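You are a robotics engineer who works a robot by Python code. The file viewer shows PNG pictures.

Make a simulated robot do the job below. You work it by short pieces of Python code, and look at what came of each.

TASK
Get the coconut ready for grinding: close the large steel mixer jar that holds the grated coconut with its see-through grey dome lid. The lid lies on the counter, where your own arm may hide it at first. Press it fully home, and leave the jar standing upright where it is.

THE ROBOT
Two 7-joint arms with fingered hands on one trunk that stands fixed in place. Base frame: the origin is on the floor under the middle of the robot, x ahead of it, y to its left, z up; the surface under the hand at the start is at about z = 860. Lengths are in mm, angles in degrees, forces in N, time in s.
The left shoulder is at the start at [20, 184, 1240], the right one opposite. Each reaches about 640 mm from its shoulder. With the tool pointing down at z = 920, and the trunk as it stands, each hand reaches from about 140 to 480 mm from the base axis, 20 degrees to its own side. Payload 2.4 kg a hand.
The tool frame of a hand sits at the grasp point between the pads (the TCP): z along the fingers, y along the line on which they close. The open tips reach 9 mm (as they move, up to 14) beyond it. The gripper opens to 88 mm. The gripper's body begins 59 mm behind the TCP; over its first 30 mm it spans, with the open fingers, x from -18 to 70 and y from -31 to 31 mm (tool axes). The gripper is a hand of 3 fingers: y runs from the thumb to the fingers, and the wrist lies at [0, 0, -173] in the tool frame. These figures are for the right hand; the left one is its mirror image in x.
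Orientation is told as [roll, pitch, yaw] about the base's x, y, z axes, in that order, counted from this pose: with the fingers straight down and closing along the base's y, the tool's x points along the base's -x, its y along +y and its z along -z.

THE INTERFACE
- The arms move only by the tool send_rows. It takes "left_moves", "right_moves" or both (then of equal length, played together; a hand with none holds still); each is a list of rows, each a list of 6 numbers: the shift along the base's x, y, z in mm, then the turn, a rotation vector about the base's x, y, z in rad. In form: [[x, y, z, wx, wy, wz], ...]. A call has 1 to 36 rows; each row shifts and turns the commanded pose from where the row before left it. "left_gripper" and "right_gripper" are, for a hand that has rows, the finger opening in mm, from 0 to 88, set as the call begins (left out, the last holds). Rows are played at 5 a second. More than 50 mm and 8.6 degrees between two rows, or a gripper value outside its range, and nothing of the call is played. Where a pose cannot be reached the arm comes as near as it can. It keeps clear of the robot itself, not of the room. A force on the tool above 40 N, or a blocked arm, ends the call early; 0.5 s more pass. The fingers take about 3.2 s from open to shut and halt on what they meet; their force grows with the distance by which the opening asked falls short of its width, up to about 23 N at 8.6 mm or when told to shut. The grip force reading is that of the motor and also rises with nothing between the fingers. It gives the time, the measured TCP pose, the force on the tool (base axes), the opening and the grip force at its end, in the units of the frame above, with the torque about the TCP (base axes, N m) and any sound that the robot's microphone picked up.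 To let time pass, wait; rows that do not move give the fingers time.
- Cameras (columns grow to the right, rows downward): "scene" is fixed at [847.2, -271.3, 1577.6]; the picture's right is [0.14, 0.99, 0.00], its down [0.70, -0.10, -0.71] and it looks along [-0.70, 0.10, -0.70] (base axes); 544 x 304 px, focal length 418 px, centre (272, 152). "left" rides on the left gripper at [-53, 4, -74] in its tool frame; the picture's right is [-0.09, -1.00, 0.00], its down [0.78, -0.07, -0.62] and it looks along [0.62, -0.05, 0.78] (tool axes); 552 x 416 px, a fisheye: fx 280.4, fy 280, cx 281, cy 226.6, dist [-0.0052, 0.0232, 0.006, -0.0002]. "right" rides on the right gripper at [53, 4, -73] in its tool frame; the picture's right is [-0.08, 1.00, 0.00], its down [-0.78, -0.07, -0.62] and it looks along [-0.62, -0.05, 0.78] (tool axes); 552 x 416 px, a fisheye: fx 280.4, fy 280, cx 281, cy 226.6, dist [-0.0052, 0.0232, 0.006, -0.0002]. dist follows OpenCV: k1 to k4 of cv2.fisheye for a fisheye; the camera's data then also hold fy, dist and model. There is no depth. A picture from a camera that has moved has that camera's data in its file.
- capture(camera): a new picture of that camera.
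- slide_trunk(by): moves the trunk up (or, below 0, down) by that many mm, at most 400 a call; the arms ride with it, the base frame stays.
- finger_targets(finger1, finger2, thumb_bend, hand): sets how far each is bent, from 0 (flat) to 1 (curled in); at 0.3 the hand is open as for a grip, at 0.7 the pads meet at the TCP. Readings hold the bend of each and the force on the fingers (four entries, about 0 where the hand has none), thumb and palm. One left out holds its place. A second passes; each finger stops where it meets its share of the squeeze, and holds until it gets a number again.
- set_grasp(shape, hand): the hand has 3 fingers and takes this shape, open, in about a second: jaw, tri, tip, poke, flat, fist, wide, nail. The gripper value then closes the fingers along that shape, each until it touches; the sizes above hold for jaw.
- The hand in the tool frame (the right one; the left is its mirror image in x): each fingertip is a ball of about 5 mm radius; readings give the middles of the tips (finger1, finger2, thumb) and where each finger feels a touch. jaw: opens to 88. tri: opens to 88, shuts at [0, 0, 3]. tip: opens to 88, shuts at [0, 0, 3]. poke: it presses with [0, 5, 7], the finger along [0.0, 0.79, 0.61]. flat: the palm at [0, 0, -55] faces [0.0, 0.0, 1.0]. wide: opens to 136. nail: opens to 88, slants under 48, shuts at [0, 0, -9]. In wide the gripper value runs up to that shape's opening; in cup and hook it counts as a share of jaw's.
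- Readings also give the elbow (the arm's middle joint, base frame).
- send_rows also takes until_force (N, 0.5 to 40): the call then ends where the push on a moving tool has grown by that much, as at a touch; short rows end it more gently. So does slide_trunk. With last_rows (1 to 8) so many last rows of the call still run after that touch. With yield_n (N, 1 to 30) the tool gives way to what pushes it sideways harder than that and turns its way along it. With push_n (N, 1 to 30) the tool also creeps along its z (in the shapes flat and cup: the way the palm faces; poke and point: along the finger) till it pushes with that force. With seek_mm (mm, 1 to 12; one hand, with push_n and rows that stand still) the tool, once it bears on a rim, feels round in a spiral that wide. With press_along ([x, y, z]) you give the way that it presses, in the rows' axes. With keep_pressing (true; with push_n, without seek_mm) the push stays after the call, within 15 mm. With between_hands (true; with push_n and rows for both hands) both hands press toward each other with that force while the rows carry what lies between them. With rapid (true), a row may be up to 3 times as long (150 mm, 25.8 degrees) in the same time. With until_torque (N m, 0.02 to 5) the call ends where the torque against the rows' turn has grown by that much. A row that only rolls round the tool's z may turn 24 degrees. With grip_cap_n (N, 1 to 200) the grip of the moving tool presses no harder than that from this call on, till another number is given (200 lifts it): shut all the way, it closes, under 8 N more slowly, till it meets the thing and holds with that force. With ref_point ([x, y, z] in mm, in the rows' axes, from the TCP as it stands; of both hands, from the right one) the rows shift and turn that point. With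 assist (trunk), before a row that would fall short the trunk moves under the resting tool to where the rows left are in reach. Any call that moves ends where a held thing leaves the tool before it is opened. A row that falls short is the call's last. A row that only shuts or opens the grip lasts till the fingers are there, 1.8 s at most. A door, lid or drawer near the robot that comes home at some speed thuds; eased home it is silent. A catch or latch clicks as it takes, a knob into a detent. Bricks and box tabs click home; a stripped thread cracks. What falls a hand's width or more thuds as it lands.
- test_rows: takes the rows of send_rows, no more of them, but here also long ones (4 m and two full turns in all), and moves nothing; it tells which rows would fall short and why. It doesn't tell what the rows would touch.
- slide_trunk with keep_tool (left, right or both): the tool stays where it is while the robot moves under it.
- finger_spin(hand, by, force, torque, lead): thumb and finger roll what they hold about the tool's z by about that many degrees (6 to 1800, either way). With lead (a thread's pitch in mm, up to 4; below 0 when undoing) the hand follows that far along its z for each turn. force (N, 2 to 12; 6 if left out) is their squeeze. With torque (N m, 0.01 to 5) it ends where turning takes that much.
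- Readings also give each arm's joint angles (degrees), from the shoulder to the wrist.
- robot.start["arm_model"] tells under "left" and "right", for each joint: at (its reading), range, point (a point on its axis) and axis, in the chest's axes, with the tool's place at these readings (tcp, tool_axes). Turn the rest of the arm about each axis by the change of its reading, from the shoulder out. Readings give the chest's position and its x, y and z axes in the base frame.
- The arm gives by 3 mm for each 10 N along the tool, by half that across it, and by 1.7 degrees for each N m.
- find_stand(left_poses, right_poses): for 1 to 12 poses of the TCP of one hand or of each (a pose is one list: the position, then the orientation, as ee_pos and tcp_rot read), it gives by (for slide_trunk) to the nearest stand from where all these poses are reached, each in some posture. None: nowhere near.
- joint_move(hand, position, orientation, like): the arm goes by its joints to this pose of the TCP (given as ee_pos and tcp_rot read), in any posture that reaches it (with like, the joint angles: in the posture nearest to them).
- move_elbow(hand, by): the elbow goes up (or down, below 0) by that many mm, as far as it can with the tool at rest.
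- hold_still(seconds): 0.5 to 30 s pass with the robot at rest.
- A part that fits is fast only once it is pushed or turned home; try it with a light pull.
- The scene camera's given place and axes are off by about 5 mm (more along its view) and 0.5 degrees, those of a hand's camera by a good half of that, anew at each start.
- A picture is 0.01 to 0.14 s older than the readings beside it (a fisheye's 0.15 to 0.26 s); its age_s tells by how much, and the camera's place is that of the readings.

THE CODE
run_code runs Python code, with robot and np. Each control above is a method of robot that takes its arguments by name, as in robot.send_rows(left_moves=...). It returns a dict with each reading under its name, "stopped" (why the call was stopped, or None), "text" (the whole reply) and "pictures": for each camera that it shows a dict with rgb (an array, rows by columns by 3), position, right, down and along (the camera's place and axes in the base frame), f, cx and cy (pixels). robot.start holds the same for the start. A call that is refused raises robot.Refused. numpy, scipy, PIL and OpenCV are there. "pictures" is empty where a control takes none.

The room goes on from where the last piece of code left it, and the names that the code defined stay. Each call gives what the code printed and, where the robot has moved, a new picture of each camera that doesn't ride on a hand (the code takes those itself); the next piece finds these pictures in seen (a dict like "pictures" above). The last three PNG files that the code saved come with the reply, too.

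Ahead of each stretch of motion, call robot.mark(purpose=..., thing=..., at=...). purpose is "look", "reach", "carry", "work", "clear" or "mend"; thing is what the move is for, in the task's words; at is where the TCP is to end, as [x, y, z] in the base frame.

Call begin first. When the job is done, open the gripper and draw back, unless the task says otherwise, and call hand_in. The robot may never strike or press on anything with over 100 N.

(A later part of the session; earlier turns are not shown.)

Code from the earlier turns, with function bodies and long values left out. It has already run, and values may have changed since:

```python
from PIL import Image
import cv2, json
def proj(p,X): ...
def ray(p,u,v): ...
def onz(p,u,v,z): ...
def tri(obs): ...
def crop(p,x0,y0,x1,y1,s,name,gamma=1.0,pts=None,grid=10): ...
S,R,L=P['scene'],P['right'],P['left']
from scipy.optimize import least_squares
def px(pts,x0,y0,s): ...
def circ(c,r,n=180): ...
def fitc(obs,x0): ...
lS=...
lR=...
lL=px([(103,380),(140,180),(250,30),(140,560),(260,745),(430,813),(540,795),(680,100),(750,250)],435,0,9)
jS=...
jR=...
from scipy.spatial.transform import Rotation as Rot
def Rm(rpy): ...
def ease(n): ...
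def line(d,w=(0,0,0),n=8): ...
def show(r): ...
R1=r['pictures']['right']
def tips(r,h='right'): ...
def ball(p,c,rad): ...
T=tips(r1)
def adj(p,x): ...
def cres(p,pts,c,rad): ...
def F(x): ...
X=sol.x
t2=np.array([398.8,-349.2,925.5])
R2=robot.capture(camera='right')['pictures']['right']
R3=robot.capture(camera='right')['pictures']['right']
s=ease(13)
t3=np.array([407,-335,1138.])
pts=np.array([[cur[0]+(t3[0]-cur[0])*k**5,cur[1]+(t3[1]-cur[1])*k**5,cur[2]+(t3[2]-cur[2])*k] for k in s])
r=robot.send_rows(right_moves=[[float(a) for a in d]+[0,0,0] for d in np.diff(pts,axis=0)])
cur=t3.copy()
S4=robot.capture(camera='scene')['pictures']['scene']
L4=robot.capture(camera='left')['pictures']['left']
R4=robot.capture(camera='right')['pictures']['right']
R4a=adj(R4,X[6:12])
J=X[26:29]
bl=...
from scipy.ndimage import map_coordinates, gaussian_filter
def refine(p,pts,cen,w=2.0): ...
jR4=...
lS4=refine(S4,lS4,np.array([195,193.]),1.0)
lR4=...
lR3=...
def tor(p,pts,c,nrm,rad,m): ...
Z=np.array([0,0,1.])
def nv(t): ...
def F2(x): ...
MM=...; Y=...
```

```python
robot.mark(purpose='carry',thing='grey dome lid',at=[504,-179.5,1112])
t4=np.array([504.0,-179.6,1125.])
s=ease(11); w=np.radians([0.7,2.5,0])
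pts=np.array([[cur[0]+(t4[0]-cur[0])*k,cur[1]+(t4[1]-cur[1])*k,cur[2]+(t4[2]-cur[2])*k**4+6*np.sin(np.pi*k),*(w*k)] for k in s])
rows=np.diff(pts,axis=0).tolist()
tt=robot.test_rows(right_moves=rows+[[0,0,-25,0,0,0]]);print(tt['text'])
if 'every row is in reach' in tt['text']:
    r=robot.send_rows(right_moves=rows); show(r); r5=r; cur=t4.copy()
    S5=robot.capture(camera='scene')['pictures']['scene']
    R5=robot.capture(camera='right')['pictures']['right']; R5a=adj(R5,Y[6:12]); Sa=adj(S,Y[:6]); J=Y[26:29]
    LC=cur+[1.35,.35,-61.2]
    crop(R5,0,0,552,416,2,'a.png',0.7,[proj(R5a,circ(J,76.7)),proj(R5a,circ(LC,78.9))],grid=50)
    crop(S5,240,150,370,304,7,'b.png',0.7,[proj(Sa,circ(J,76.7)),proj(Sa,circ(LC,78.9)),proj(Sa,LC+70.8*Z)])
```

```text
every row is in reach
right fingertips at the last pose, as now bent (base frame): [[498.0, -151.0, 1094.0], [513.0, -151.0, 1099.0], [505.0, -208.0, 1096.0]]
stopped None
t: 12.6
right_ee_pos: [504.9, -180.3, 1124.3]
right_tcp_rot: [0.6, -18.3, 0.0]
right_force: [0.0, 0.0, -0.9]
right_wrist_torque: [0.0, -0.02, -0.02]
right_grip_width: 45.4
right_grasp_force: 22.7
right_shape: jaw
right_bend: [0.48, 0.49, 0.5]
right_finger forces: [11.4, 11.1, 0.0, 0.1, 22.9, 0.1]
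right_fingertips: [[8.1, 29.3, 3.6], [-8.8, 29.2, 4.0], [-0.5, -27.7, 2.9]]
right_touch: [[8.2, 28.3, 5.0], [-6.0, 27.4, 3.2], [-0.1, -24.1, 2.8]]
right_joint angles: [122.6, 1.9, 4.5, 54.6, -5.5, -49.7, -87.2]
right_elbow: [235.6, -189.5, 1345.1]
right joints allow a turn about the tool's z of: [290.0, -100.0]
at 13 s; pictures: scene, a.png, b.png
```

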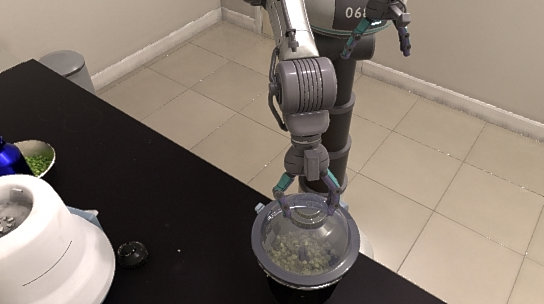

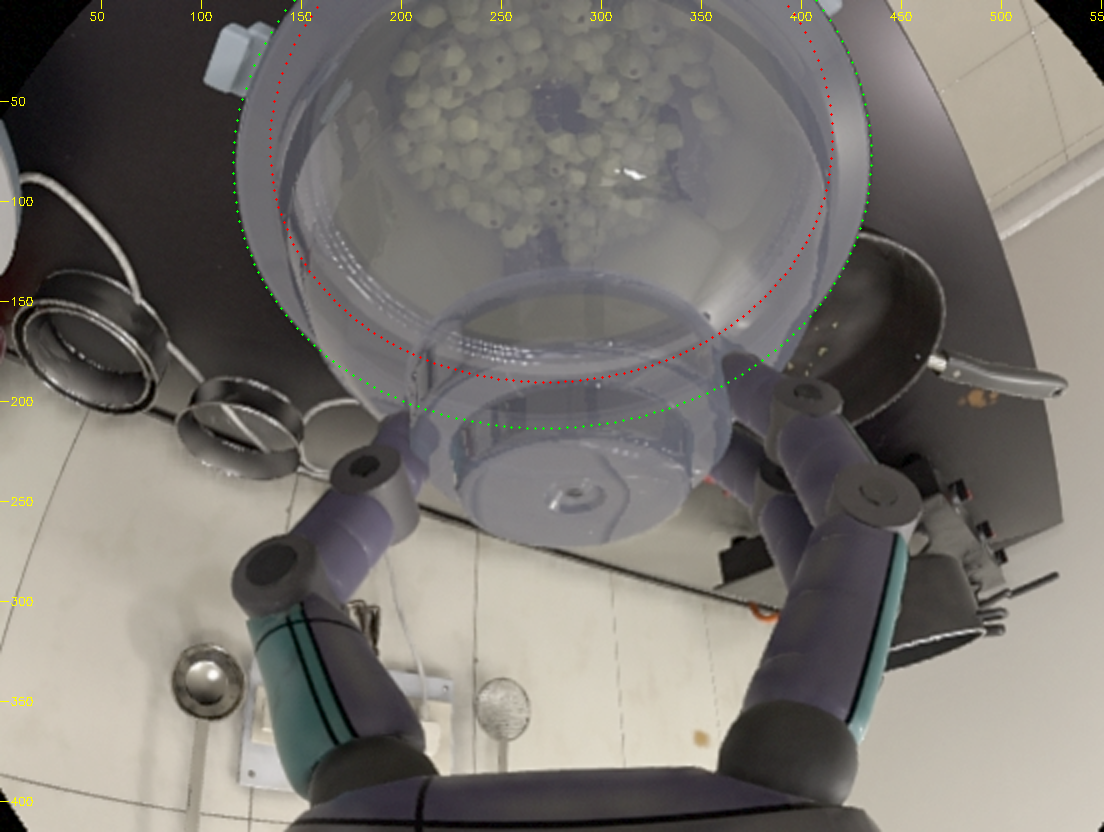

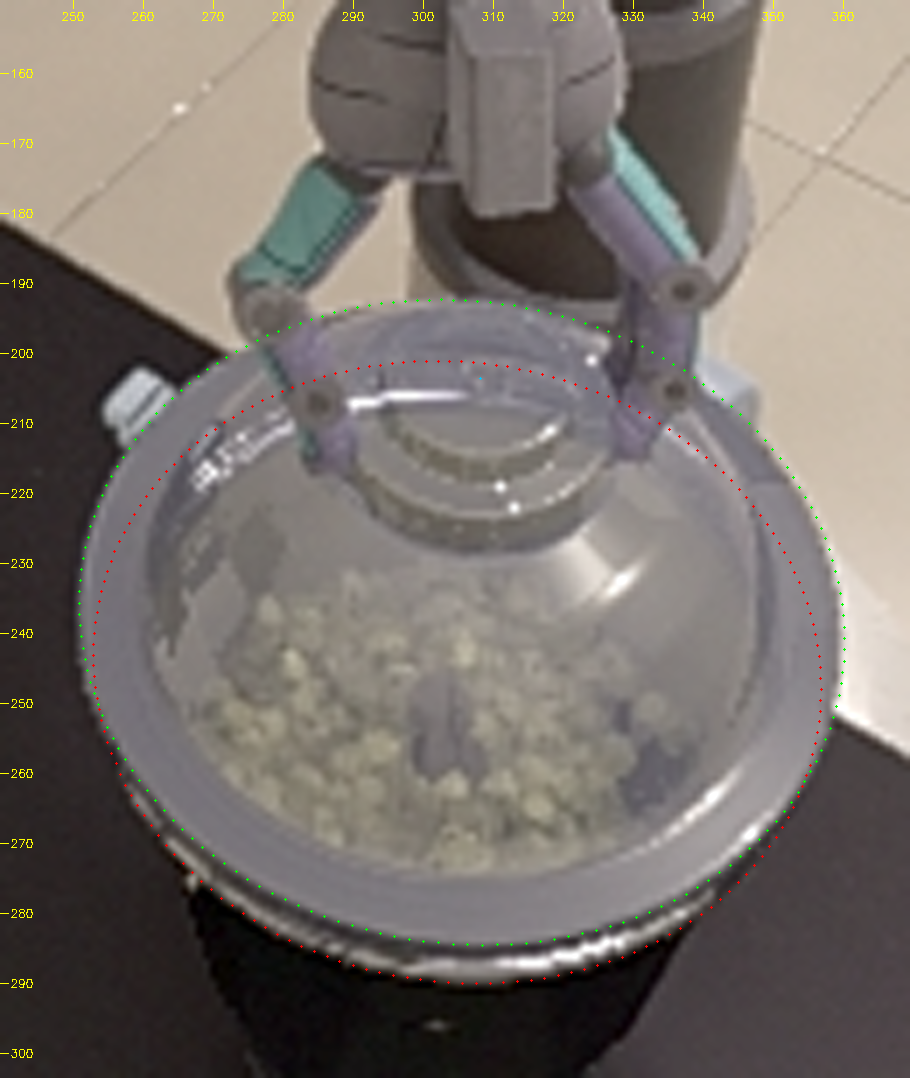

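```python
def enh(p,lo=70,hi=170):
    q=dict(p); q['rgb']=(np.clip((p['rgb'].astype(float)-lo)/(hi-lo),0,1)*255).astype(np.uint8); return q
crop(enh(R5,50,150),100,0,450,230,4,'a.png',1,[proj(R5a,circ(J,76.7,90)),proj(R5a,circ(J-2*Z,66.5,90))],grid=20)
crop(S,240,190,370,304,7,'b.png',0.7,[proj(Sa,circ(J,76.7,90)),proj(Sa,circ(J-2*Z,66.5,90))])
lS5=px([(175,400),(115,470),(84,560),(84,660),(125,775),(210,865),(330,925),(470,945),(600,925),(720,865),(800,770),(842,660),(835,560),(790,465),(560,310),(450,298),(350,310)],240,150,7)
lS5=refine(S5,lS5,np.array([305,238.]),1.0); lR5=refine(R5,lR4,np.array([276,75.]),2.5)
def G(x):
    n=nv(x[3:5]); c=x[:3]; c5=adj(R5,Y[6:12]+x[5:])
    return np.r_[tor(Sa,lS5,c,n,Y[25],1)/.7,tor(c5,lR5,c,n,Y[25],1)/.4,(proj(c5,c+Y[24]*n)[0]-[287,246.8])/.6,x[5:]/[1,1,1,.15,.15,.15]]
s_=least_squares(G,np.r_[LC,0,0,np.zeros(6)]); print(s_.x,2*s_.cost,J)
```

```text
[ 505.1  -179.75 1063.03   -0.09    0.57   -0.71   -0.28   -0.79    0.02   -0.01    0.02] 17.67970983771812 [ 505.43 -179.19 1044.64]
at 13 s; pictures: a.png, b.png
```

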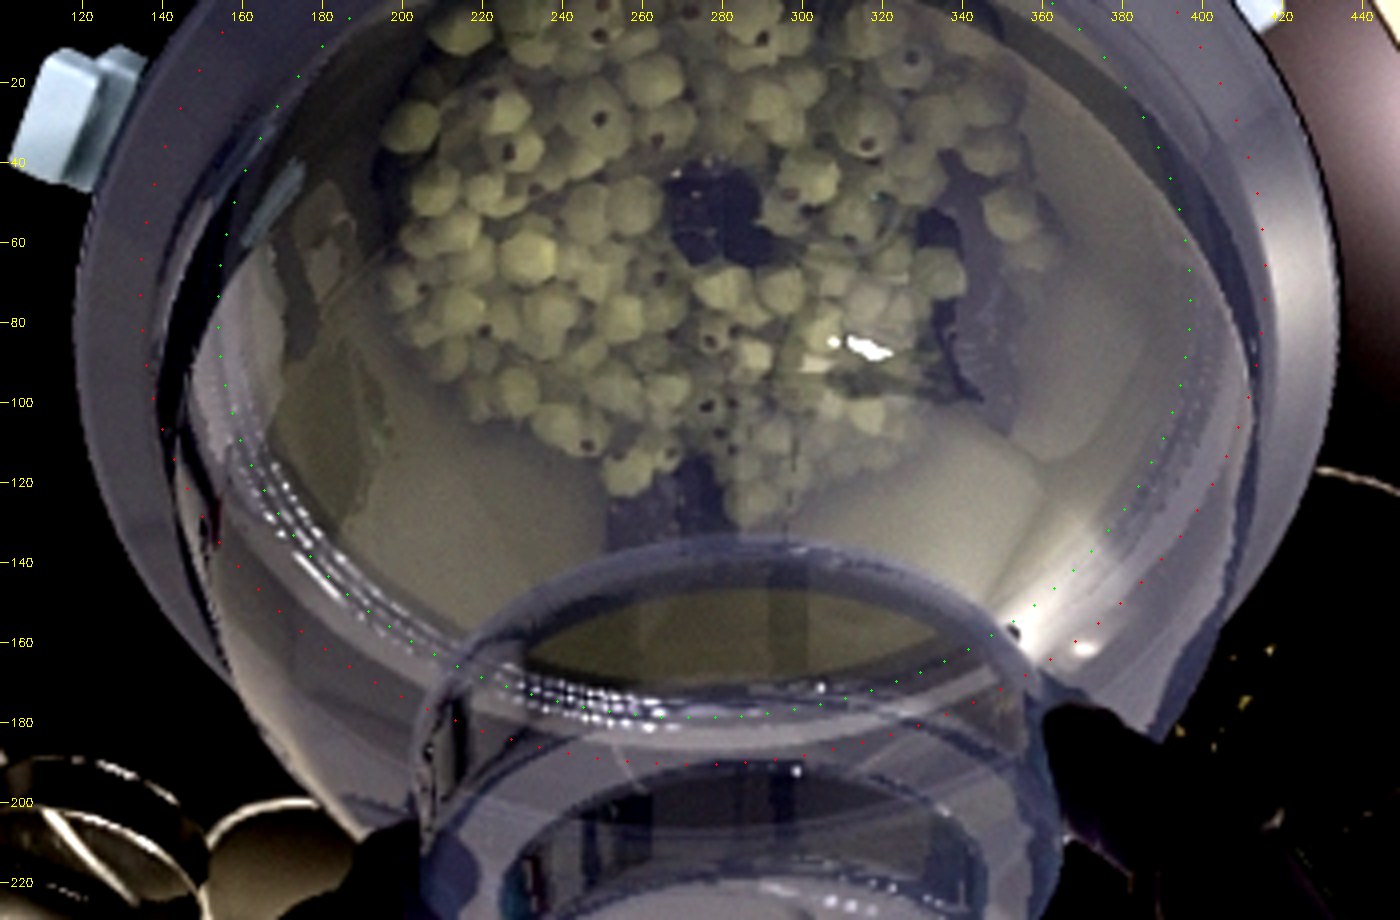

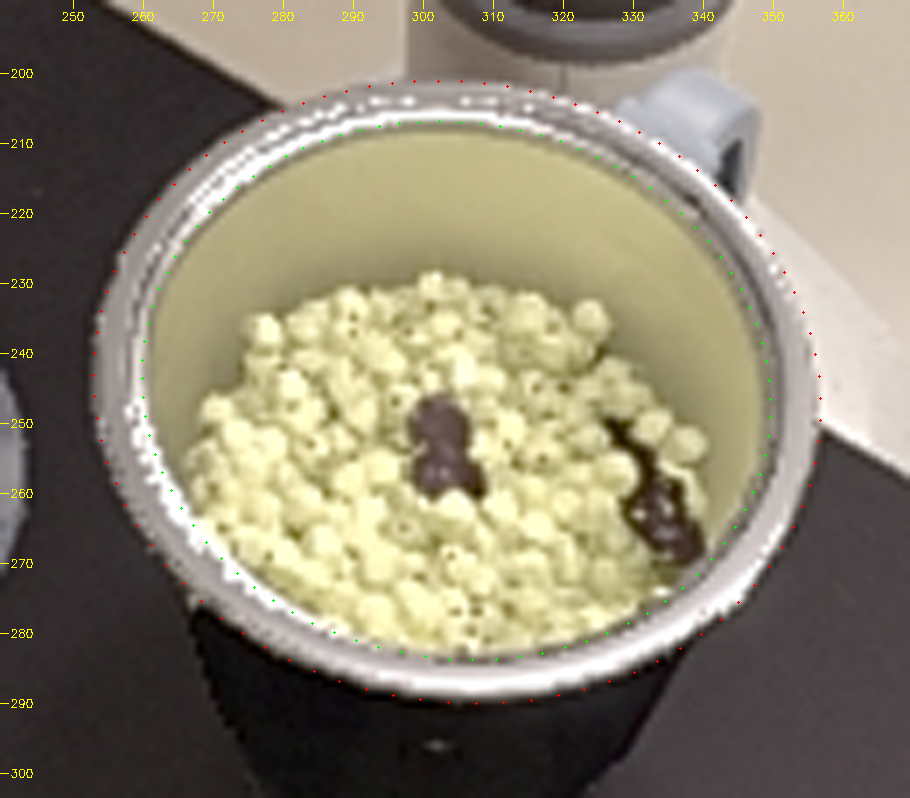

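```python
robot.mark(purpose='carry',thing='grey dome lid',at=[504,-179.3,1106])
rows=[[0,.3,-3,0,0,0],[0,0,-3,0,0,0],[0,0,-2,0,0,0]]+[[0,0,-1.5,0,0,0]]*12
r=robot.send_rows(right_moves=rows,until_force=5); show(r); r6=r
def look(r):
    Sx=robot.capture(camera='scene')['pictures']['scene']; Rx=robot.capture(camera='right')['pictures']['right']; Ra=adj(Rx,Y[6:12])
    LC=np.array(r['right_ee_pos'])+[0.8,.4,-61.2]
    crop(enh(Rx,30,170),90,0,460,290,3,'a.png',1,[proj(Ra,circ(J,76.7,90)),proj(Ra,circ(LC,78.9,90))],grid=20)
    crop(Sx,240,170,370,304,8,'b.png',0.7,[proj(Sa,circ(J,76.7,90)),proj(Sa,circ(LC,78.9,90))])
    return Sx,Rx
S6,R6=look(r)
```

```text
stopped stopped in row 10 (right hand): the force on the tool changed by as much as was asked; the commanded pose now lies on the row's line, as far along as the tool got
t: 15.1
right_ee_pos: [506.0, -180.4, 1112.0]
right_tcp_rot: [0.9, -18.4, 0.0]
right_force: [-1.3, -0.7, 0.1]
right_wrist_torque: [0.06, 0.02, -0.04]
right_grip_width: 45.3
right_grasp_force: 22.9
right_shape: jaw
right_bend: [0.48, 0.49, 0.5]
right_finger forces: [13.4, 11.0, 0.0, 0.0, 23.6, 0.0]
right_fingertips: [[8.1, 29.3, 3.6], [-8.8, 29.2, 4.0], [-0.5, -27.7, 2.9]]
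right_touch: [[8.1, 27.9, 5.4], [-6.3, 27.1, 3.1], [-0.3, -24.3, 2.9]]
right_joint angles: [121.4, 2.1, 4.6, 55.8, -5.6, -47.4, -87.1]
right_elbow: [236.6, -190.7, 1339.8]
right joints allow a turn about the tool's z of: [290.0, -100.0]
stopped in row 10 (right hand): the force on the tool changed by as much as was asked; the commanded pose now lies on the row's line, as far along as the tool got
at 15 s; pictures: scene, a.png, b.png
```

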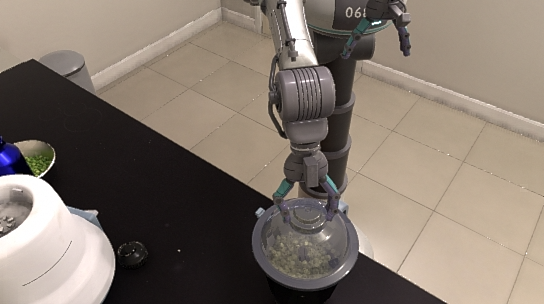

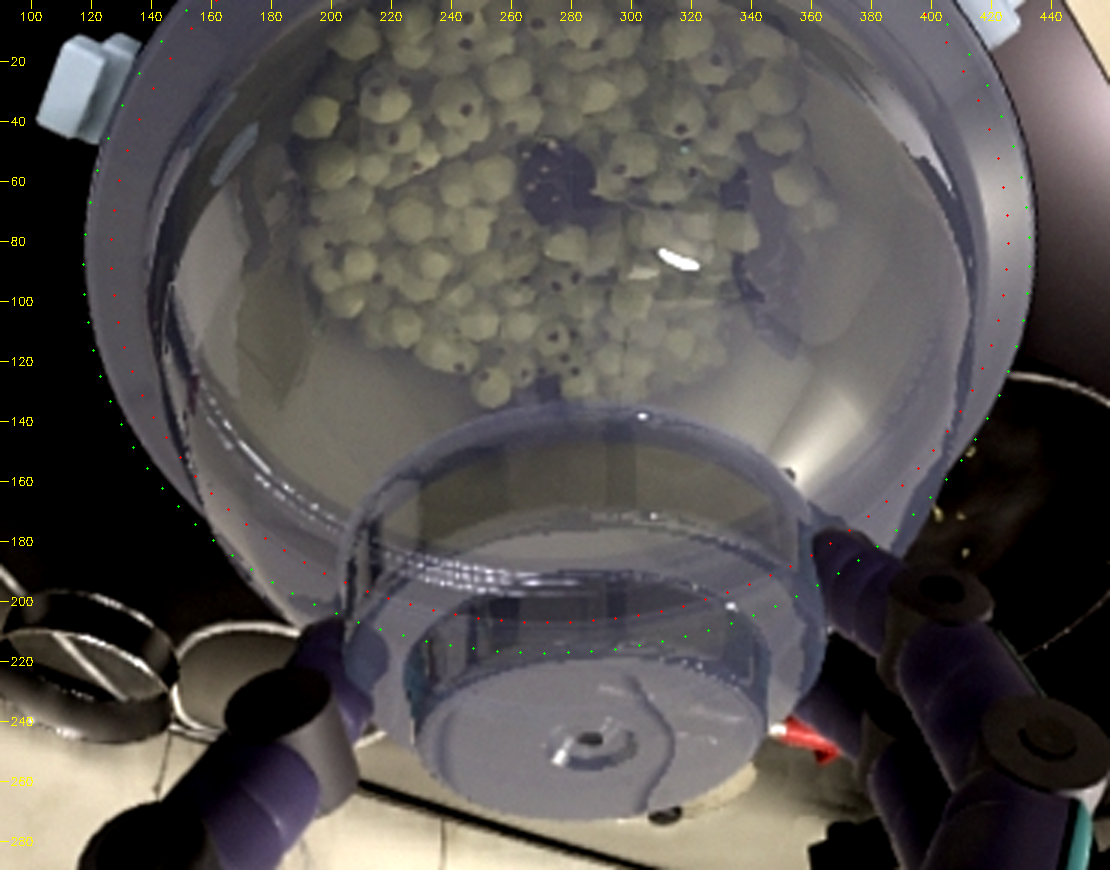

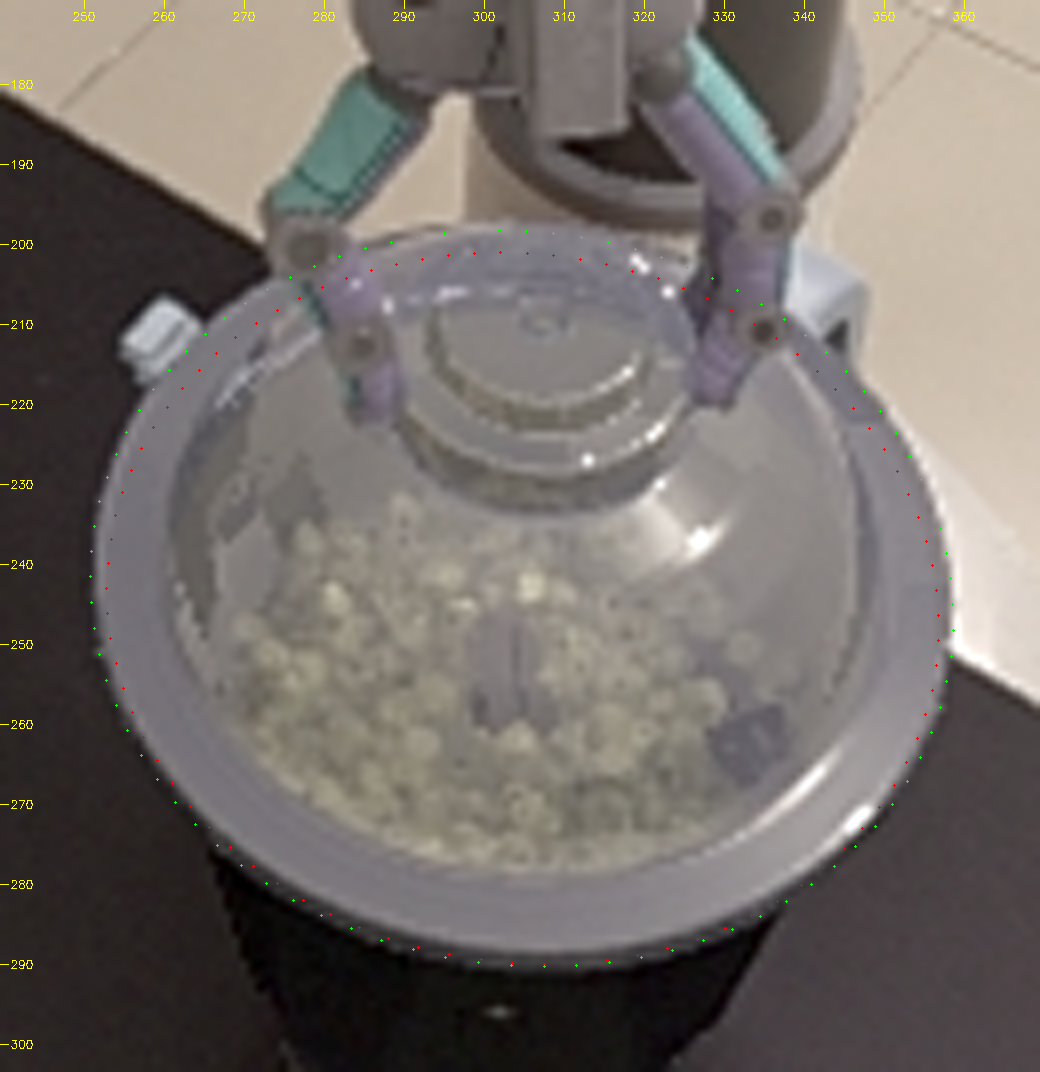

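```python
robot.mark(purpose='work',thing='grey dome lid',at=[505,-179.5,1105])
r=robot.send_rows(right_moves=[[0]*6]*10,push_n=28,press_along=[0,0,-1]); show(r); r7=r
S7,R7=look(r)
```

```text
stopped None
t: 17.2
right_ee_pos: [503.7, -180.5, 1108.5]
right_tcp_rot: [1.4, -19.2, -0.6]
right_force: [1.7, -1.7, 26.6]
right_mean force: [0.97, -1.74, 22.04]
right_wrist_torque: [0.32, 0.06, -0.08]
right_grip_width: 44.8
right_grasp_force: 23.1
right_shape: jaw
right_bend: [0.48, 0.49, 0.5]
right_finger forces: [21.5, 10.9, 0.0, 0.0, 24.7, 0.0]
right_fingertips: [[8.1, 30.0, 2.0], [-8.3, 28.4, 2.5], [-0.2, -28.3, 2.1]]
right_touch: [[10.0, 30.1, 6.2], [-6.5, 26.5, 3.0], [-0.5, -25.8, 2.0]]
right_joint angles: [121.3, 2.4, 4.8, 56.8, -5.6, -45.5, -87.0]
right_elbow: [237.3, -193.0, 1341.7]
right joints allow a turn about the tool's z of: [290.0, -100.0]
heard: snap
at 17 s; pictures: scene, a.png, b.png
```

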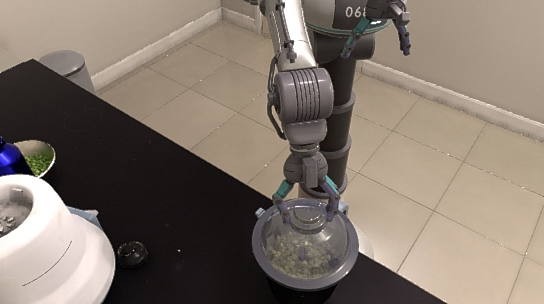

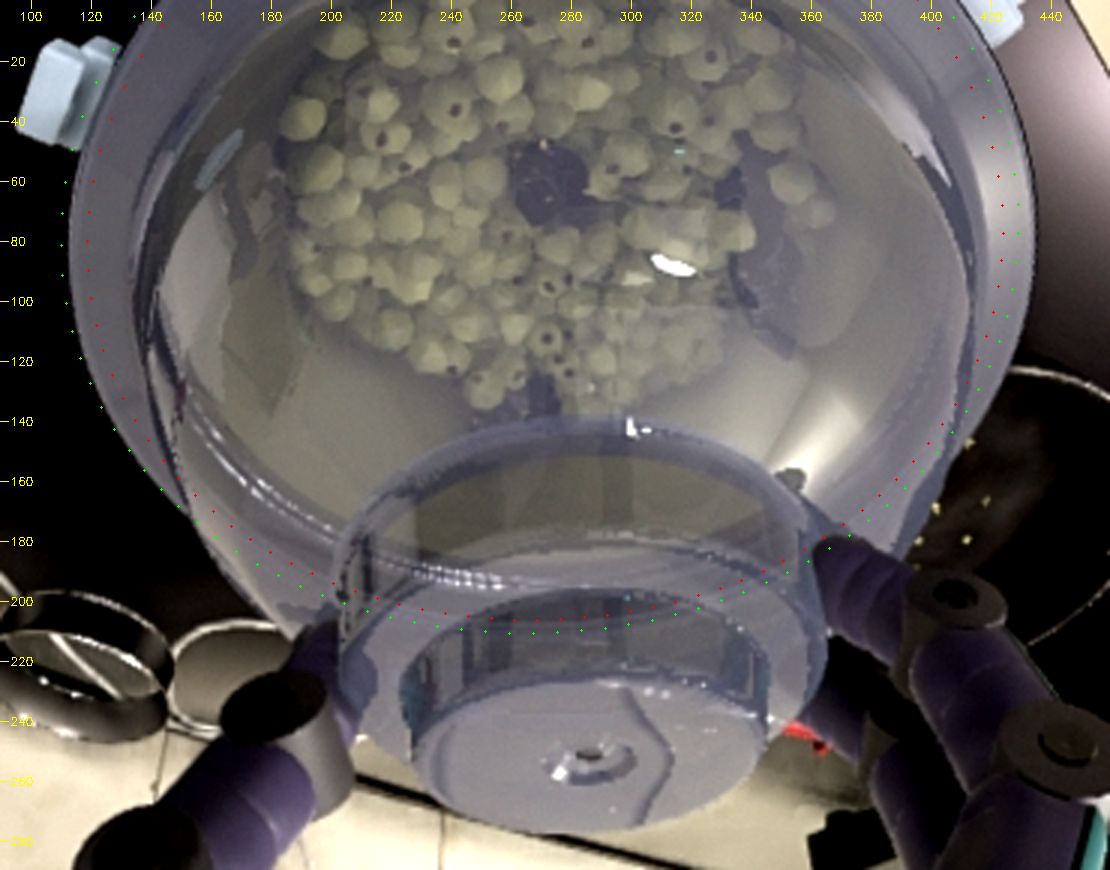

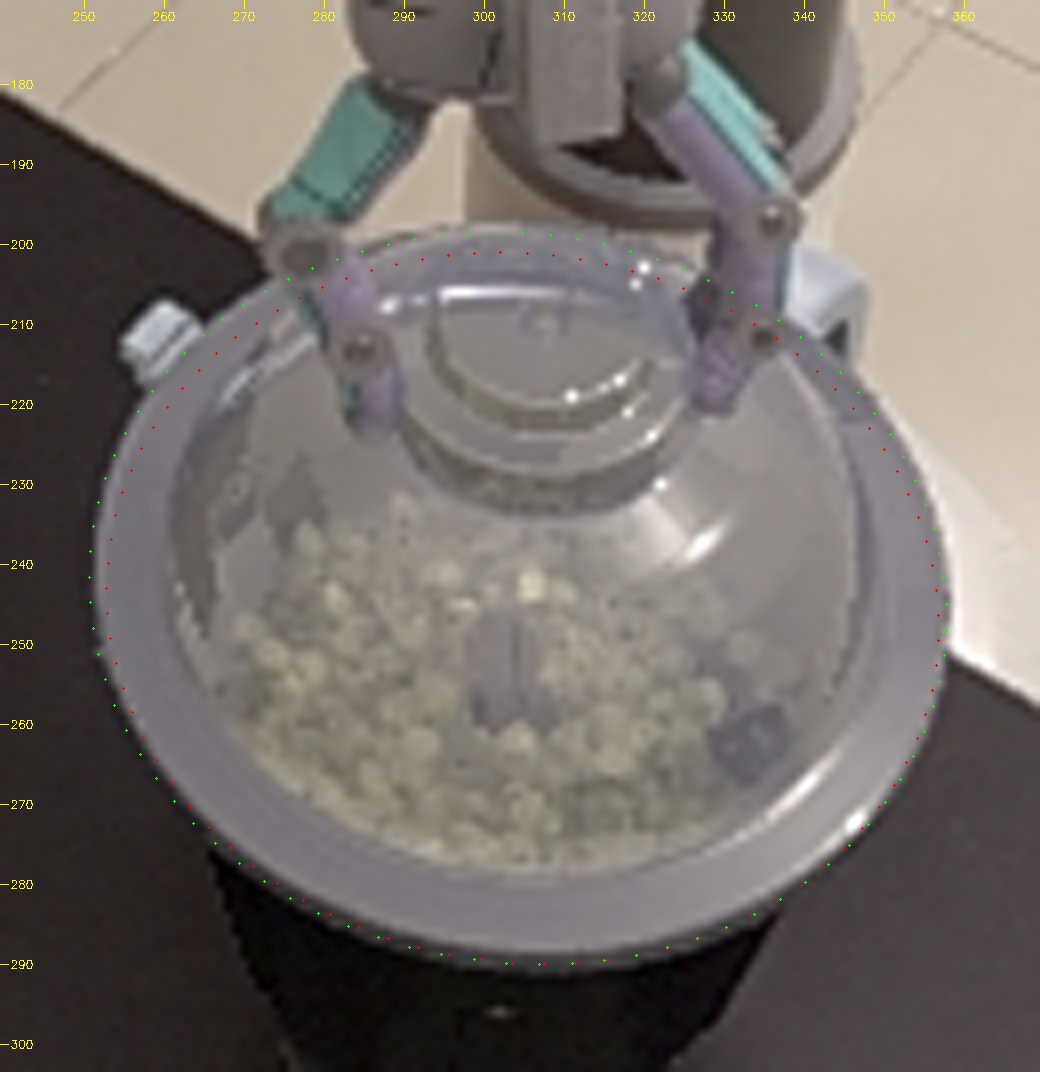

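```python
def fitlid(Sx,Rx,c0,kn):
    c=np.array(c0,float); n=Z
    C=proj(Sa,circ(c,78.9,48)); cen=C.mean(0)
    keep=[(q[1]>222 and q[1]<275) or (q[1]<201) for q in C]
    ps=refine(Sx,C[keep],cen,1.5)
    base=np.array([[116.5,60],[115,80],[116,100],[121,120],[129,140],[139,157],[422,32],[427,45],[432,60],[434.5,80],[433,100],[428,118]])
    pr=refine(Rx,base,np.array([276,75.]),4)
    def G(x):
        n=nv(x[3:5]); c=x[:3]; c5=adj(Rx,Y[6:12]+x[5:])
        return np.r_[tor(Sa,ps,c,n,Y[25],1)/.5,tor(c5,pr,c,n,Y[25],1)/.4,(proj(c5,c+Y[24]*n)[0]-kn)/.6,x[5:]/[1,1,1,.15,.15,.15]]
    s_=least_squares(G,np.r_[c,0,0,np.zeros(6)],loss='soft_l1'); print(s_.x[:5],2*s_.cost)
fitlid(S6,R6,[505.5,-179.5,1051],[286.7,245.7]); fitlid(S7,R7,[505.5,-179.5,1051],[286,250.8])
r=robot.hold_still(seconds=0.5); show(r)
```

```text
[ 503.62 -179.1  1049.27    0.09   -0.09] 24.28103432114117
[ 503.44 -179.05 1048.74    0.07   -0.04] 32.56826018541411
stopped None
t: 17.7
right_ee_pos: [503.7, -180.5, 1108.5]
right_tcp_rot: [1.3, -19.2, -0.5]
right_force: [1.9, -1.1, 26.1]
right_mean force: [1.89, -2.17, 26.78]
right_wrist_torque: [0.34, 0.09, -0.09]
right_grip_width: 44.8
right_grasp_force: 22.7
right_shape: jaw
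right_bend: [0.48, 0.49, 0.5]
right_finger forces: [21.6, 11.0, 0.0, 0.0, 24.7, 0.0]
right_fingertips: [[8.1, 30.0, 2.0], [-8.3, 28.4, 2.5], [-0.2, -28.3, 2.1]]
right_touch: [[10.5, 30.0, 6.2], [-5.9, 25.8, 3.1], [-0.5, -25.9, 1.7]]
right_joint angles: [121.3, 2.4, 4.8, 56.8, -5.6, -45.5, -87.0]
right_elbow: [237.3, -193.0, 1341.7]
at 18 s; pictures: scene
```

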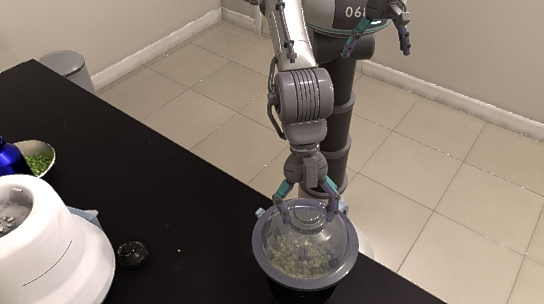

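```python
robot.mark(purpose='work',thing='grey dome lid',at=[504.5,-180,1112])
r=robot.send_rows(right_moves=[[0,0,z,0,0,0] for z in [3,3,2.5,1.5,1,1,0,0,0]]); show(r); r8=r
S8,R8=look(r)
```

```text
stopped None
t: 19.6
right_ee_pos: [504.5, -180.5, 1108.8]
right_tcp_rot: [0.9, -18.6, -0.3]
right_force: [0.1, -0.2, 3.6]
right_mean force: [-0.26, -0.35, 3.86]
right_wrist_torque: [-0.01, 0.03, 0.0]
right_grip_width: 44.7
right_grasp_force: 23.0
right_shape: jaw
right_bend: [0.48, 0.49, 0.5]
right_finger forces: [11.3, 11.2, 0.0, 0.0, 23.0, 0.0]
right_fingertips: [[8.5, 29.5, 2.7], [-7.7, 28.7, 3.5], [-0.2, -28.3, 2.1]]
right_touch: [[9.2, 28.0, 5.0], [-6.1, 25.7, 2.6], [1.0, -24.9, 1.9]]
right_joint angles: [121.6, 2.2, 4.7, 56.8, -5.8, -46.3, -86.8]
right_elbow: [235.9, -193.1, 1343.2]
right joints allow a turn about the tool's z of: [290.0, -100.0]
at 20 s; pictures: scene, a.png, b.png
```

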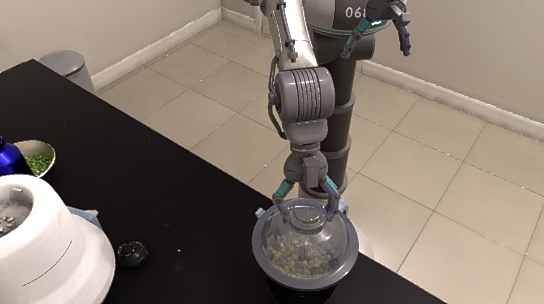

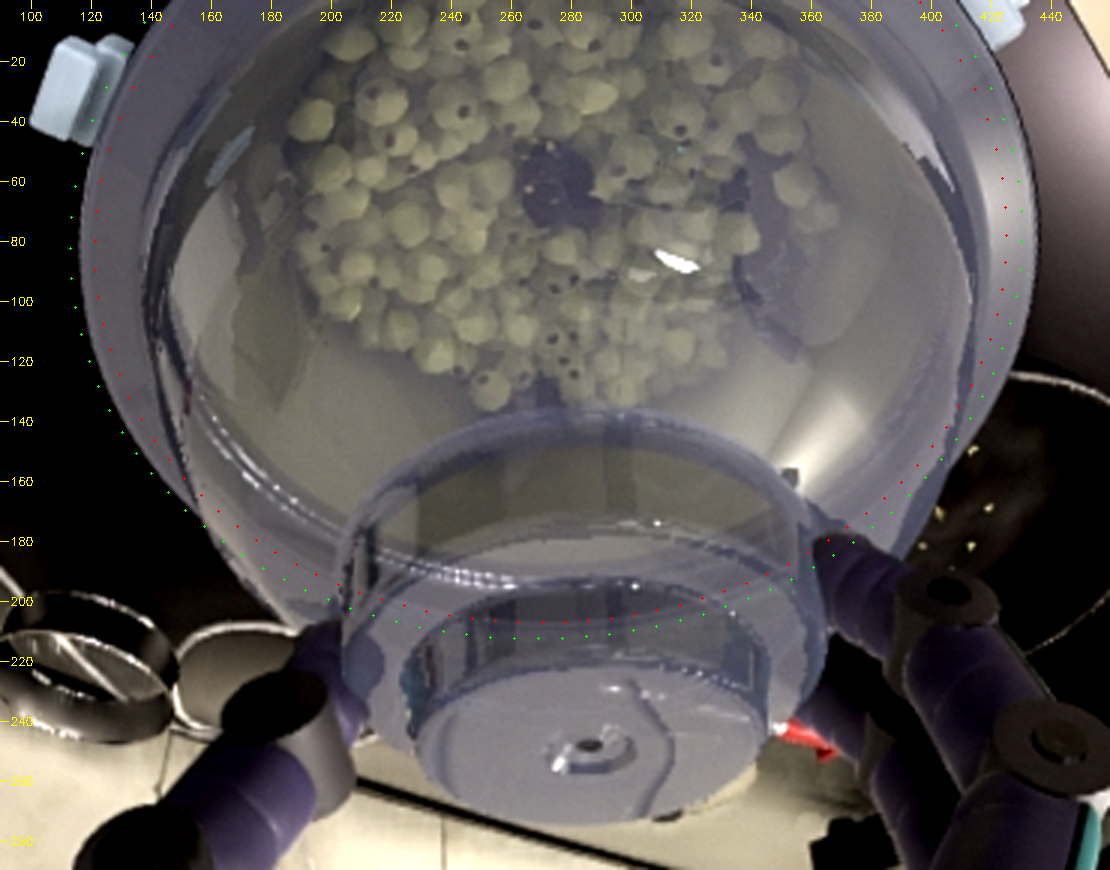

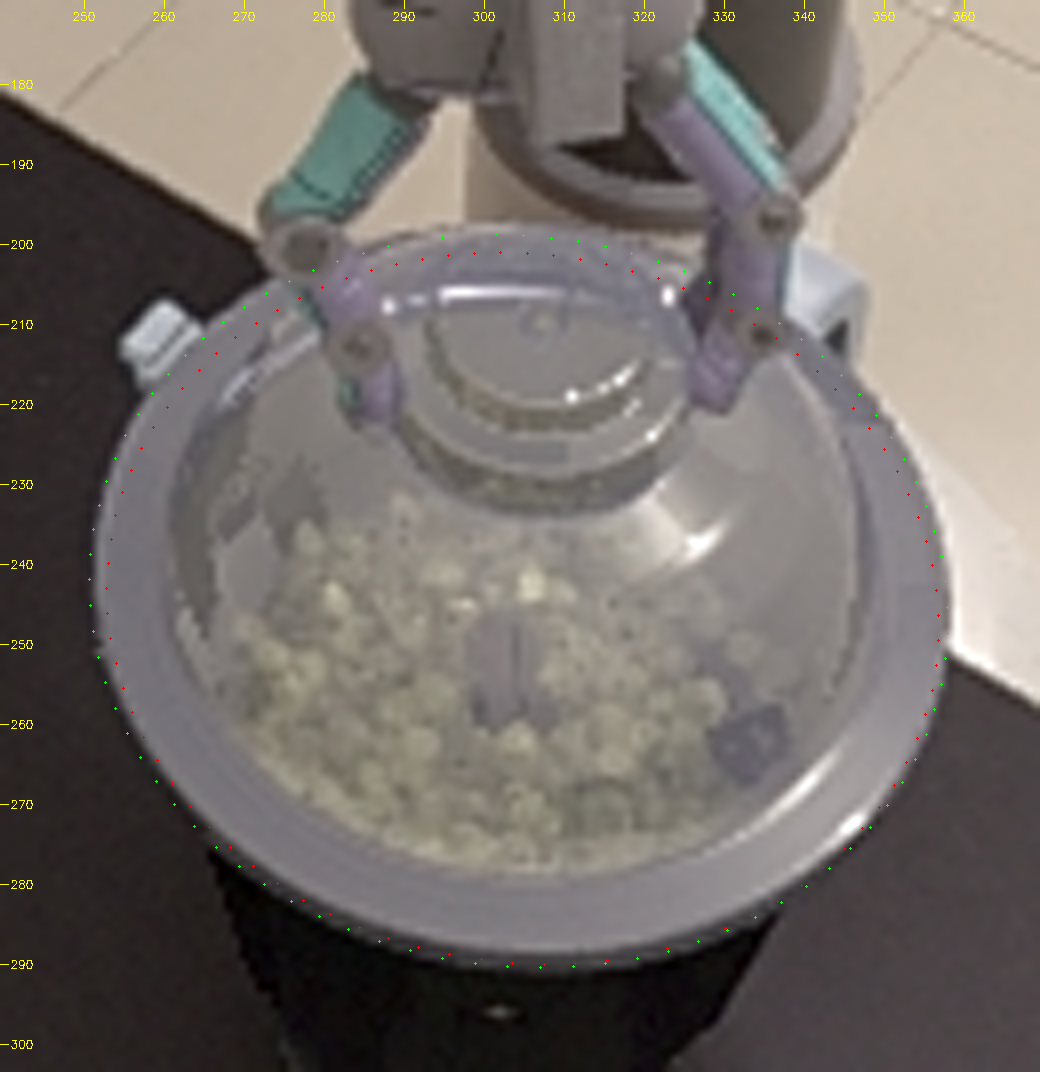

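```python
r=robot.send_rows(right_moves=[[0,0,z,0,0,0] for z in [1.5,1.5,1.5,0,0,0]]); show(r); r9=r
S9,R9=look(r)
```

```text
stopped None
t: 20.9
right_ee_pos: [504.3, -179.9, 1108.7]
right_tcp_rot: [0.8, -18.5, -0.2]
right_force: [-1.8, -0.4, -4.6]
right_mean force: [-0.8, 0.03, -4.02]
right_wrist_torque: [-0.02, 0.02, 0.01]
right_grip_width: 44.6
right_grasp_force: 23.0
right_shape: jaw
right_bend: [0.48, 0.49, 0.5]
right_finger forces: [11.1, 11.1, 0.1, 0.1, 23.0, 0.1]
right_fingertips: [[8.5, 29.5, 2.7], [-7.7, 28.7, 3.5], [-0.2, -28.3, 2.1]]
right_touch: [[7.5, 26.9, 3.1], [-5.6, 26.2, 3.2], [-0.2, -25.2, 1.6]]
right_joint angles: [121.6, 2.1, 4.6, 56.5, -5.8, -46.7, -86.7]
right_elbow: [235.9, -193.1, 1343.2]
right joints allow a turn about the tool's z of: [290.0, -100.0]
at 21 s; pictures: scene, a.png, b.png
```

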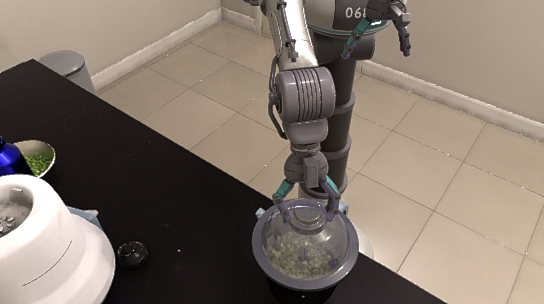

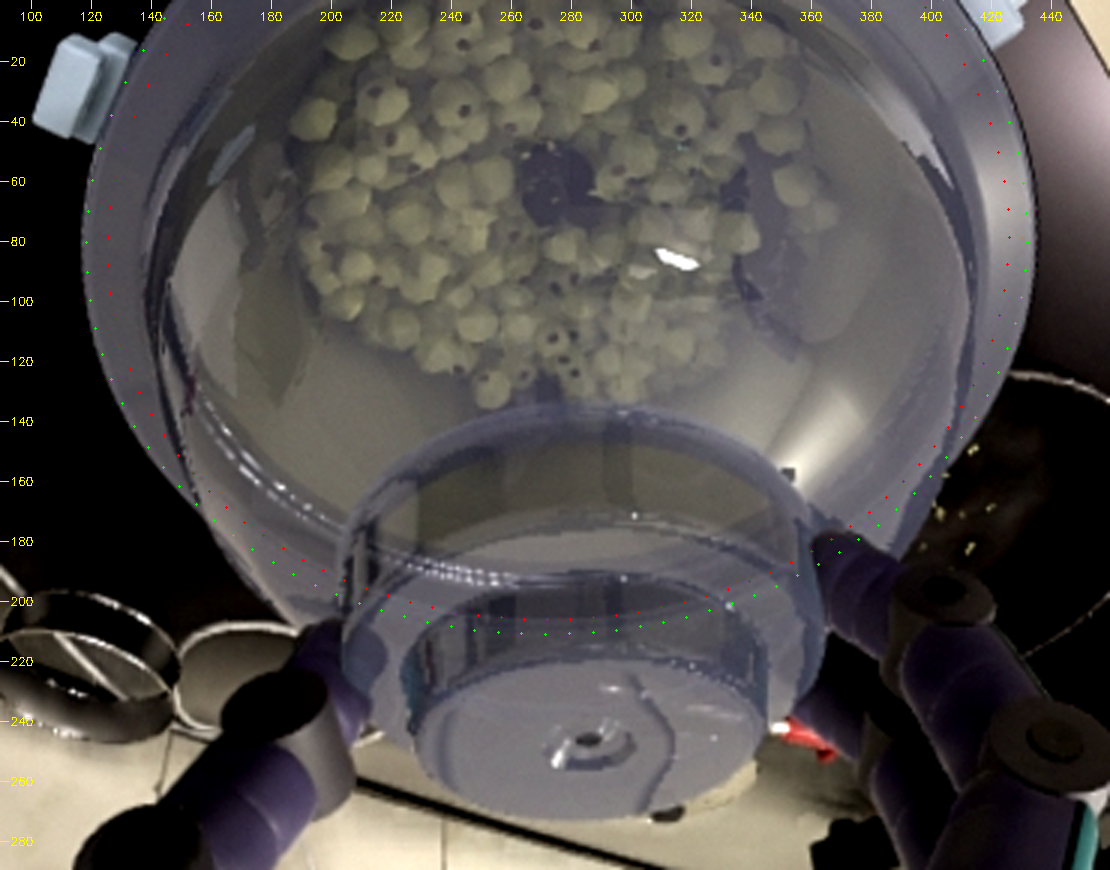

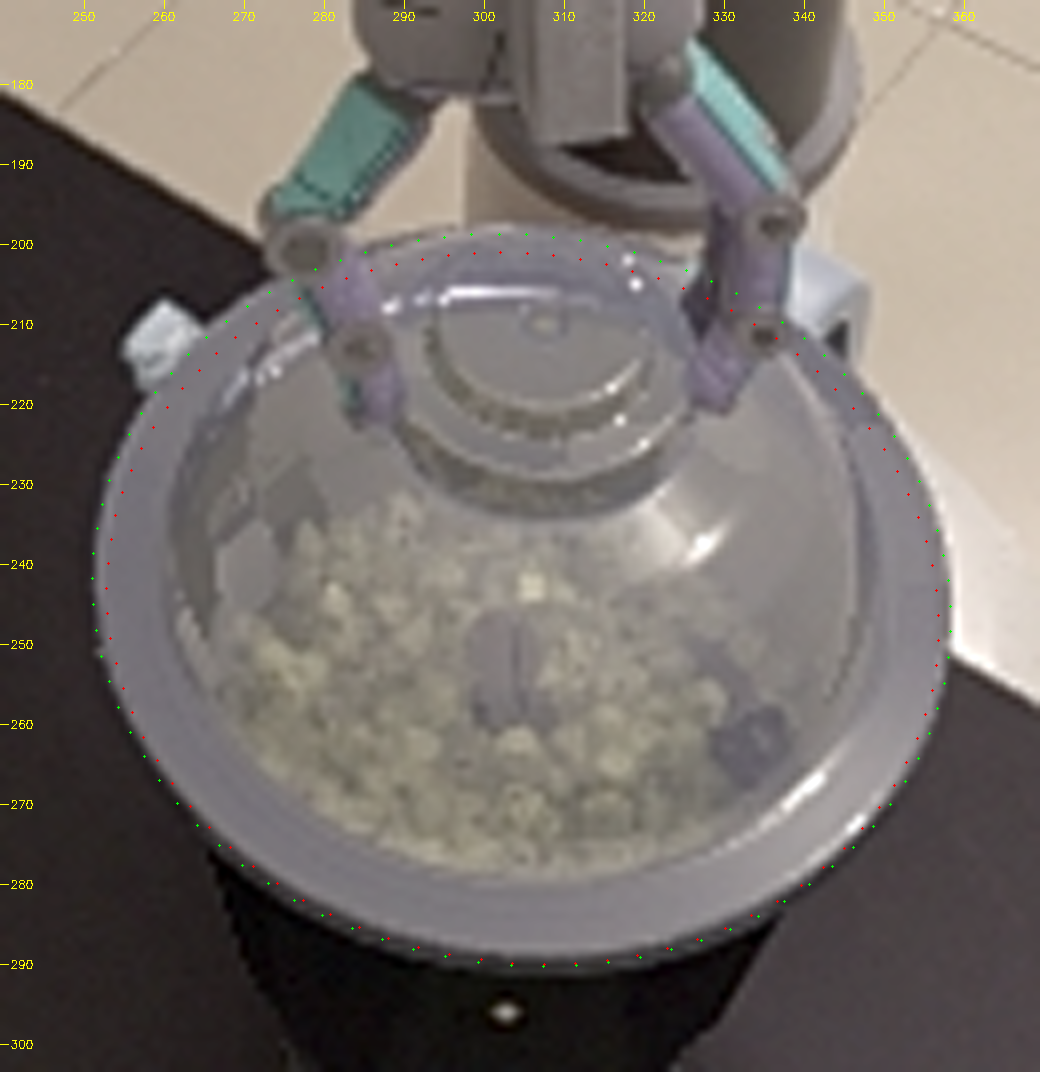

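```python
robot.mark(purpose='clear',thing='grey dome lid',at=[400,-270,1210])
s=ease(9)
pts=np.array([[-104*k**2.2,-90*k**3,101*(1-(1-k)**1.4),0,0,0] for k in s])
rows=[[0,0,-2,0,0,0]]+[[0]*6]*5+np.diff(pts,axis=0).tolist()
tt=robot.test_rows(right_moves=rows);print(tt['text'])
r=robot.send_rows(right_moves=rows,right_gripper=80); show(r)
S10=robot.capture(camera='scene')['pictures']['scene']; R10=robot.capture(camera='right')['pictures']['right']
crop(S10,240,170,370,304,8,'b.png',0.7,[proj(Sa,circ([503.5,-179.05,1048.7],78.9,60))])
crop(R10,0,0,552,416,2,'a.png',0.7,grid=50)
Image.fromarray(np.vstack([S['rgb'],S10['rgb']])).resize((1088,1216),Image.LANCZOS).save('c.png')
```

```text
every row is in reach
right fingertips at the last pose, as now bent (base frame): [[393.0, -241.0, 1206.0], [409.0, -241.0, 1211.0], [401.0, -298.0, 1209.0]]
stopped None
t: 24.4
right_ee_pos: [399.6, -270.7, 1211.3]
right_tcp_rot: [0.9, -18.6, -0.3]
right_force: [0.2, 0.2, 0.4]
right_wrist_torque: [-0.03, -0.03, -0.02]
right_grip_width: 78.4
right_grasp_force: 0.1
right_shape: jaw
right_bend: [0.33, 0.34, 0.35]
right_finger forces: [0.1, 0.1, 0.0, 0.1, 0.1, 0.0]
right_fingertips: [[7.9, 45.0, 2.9], [-7.8, 45.3, 2.8], [-0.5, -45.9, 2.0]]
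right_joint angles: [157.3, 16.2, -3.5, 90.3, -12.2, -47.5, -94.9]
right_elbow: [134.3, -253.1, 1441.2]
right joints allow a turn about the tool's z of: [310.0, -110.0]
at 24 s; pictures: scene, b.png, a.png, c.png
```

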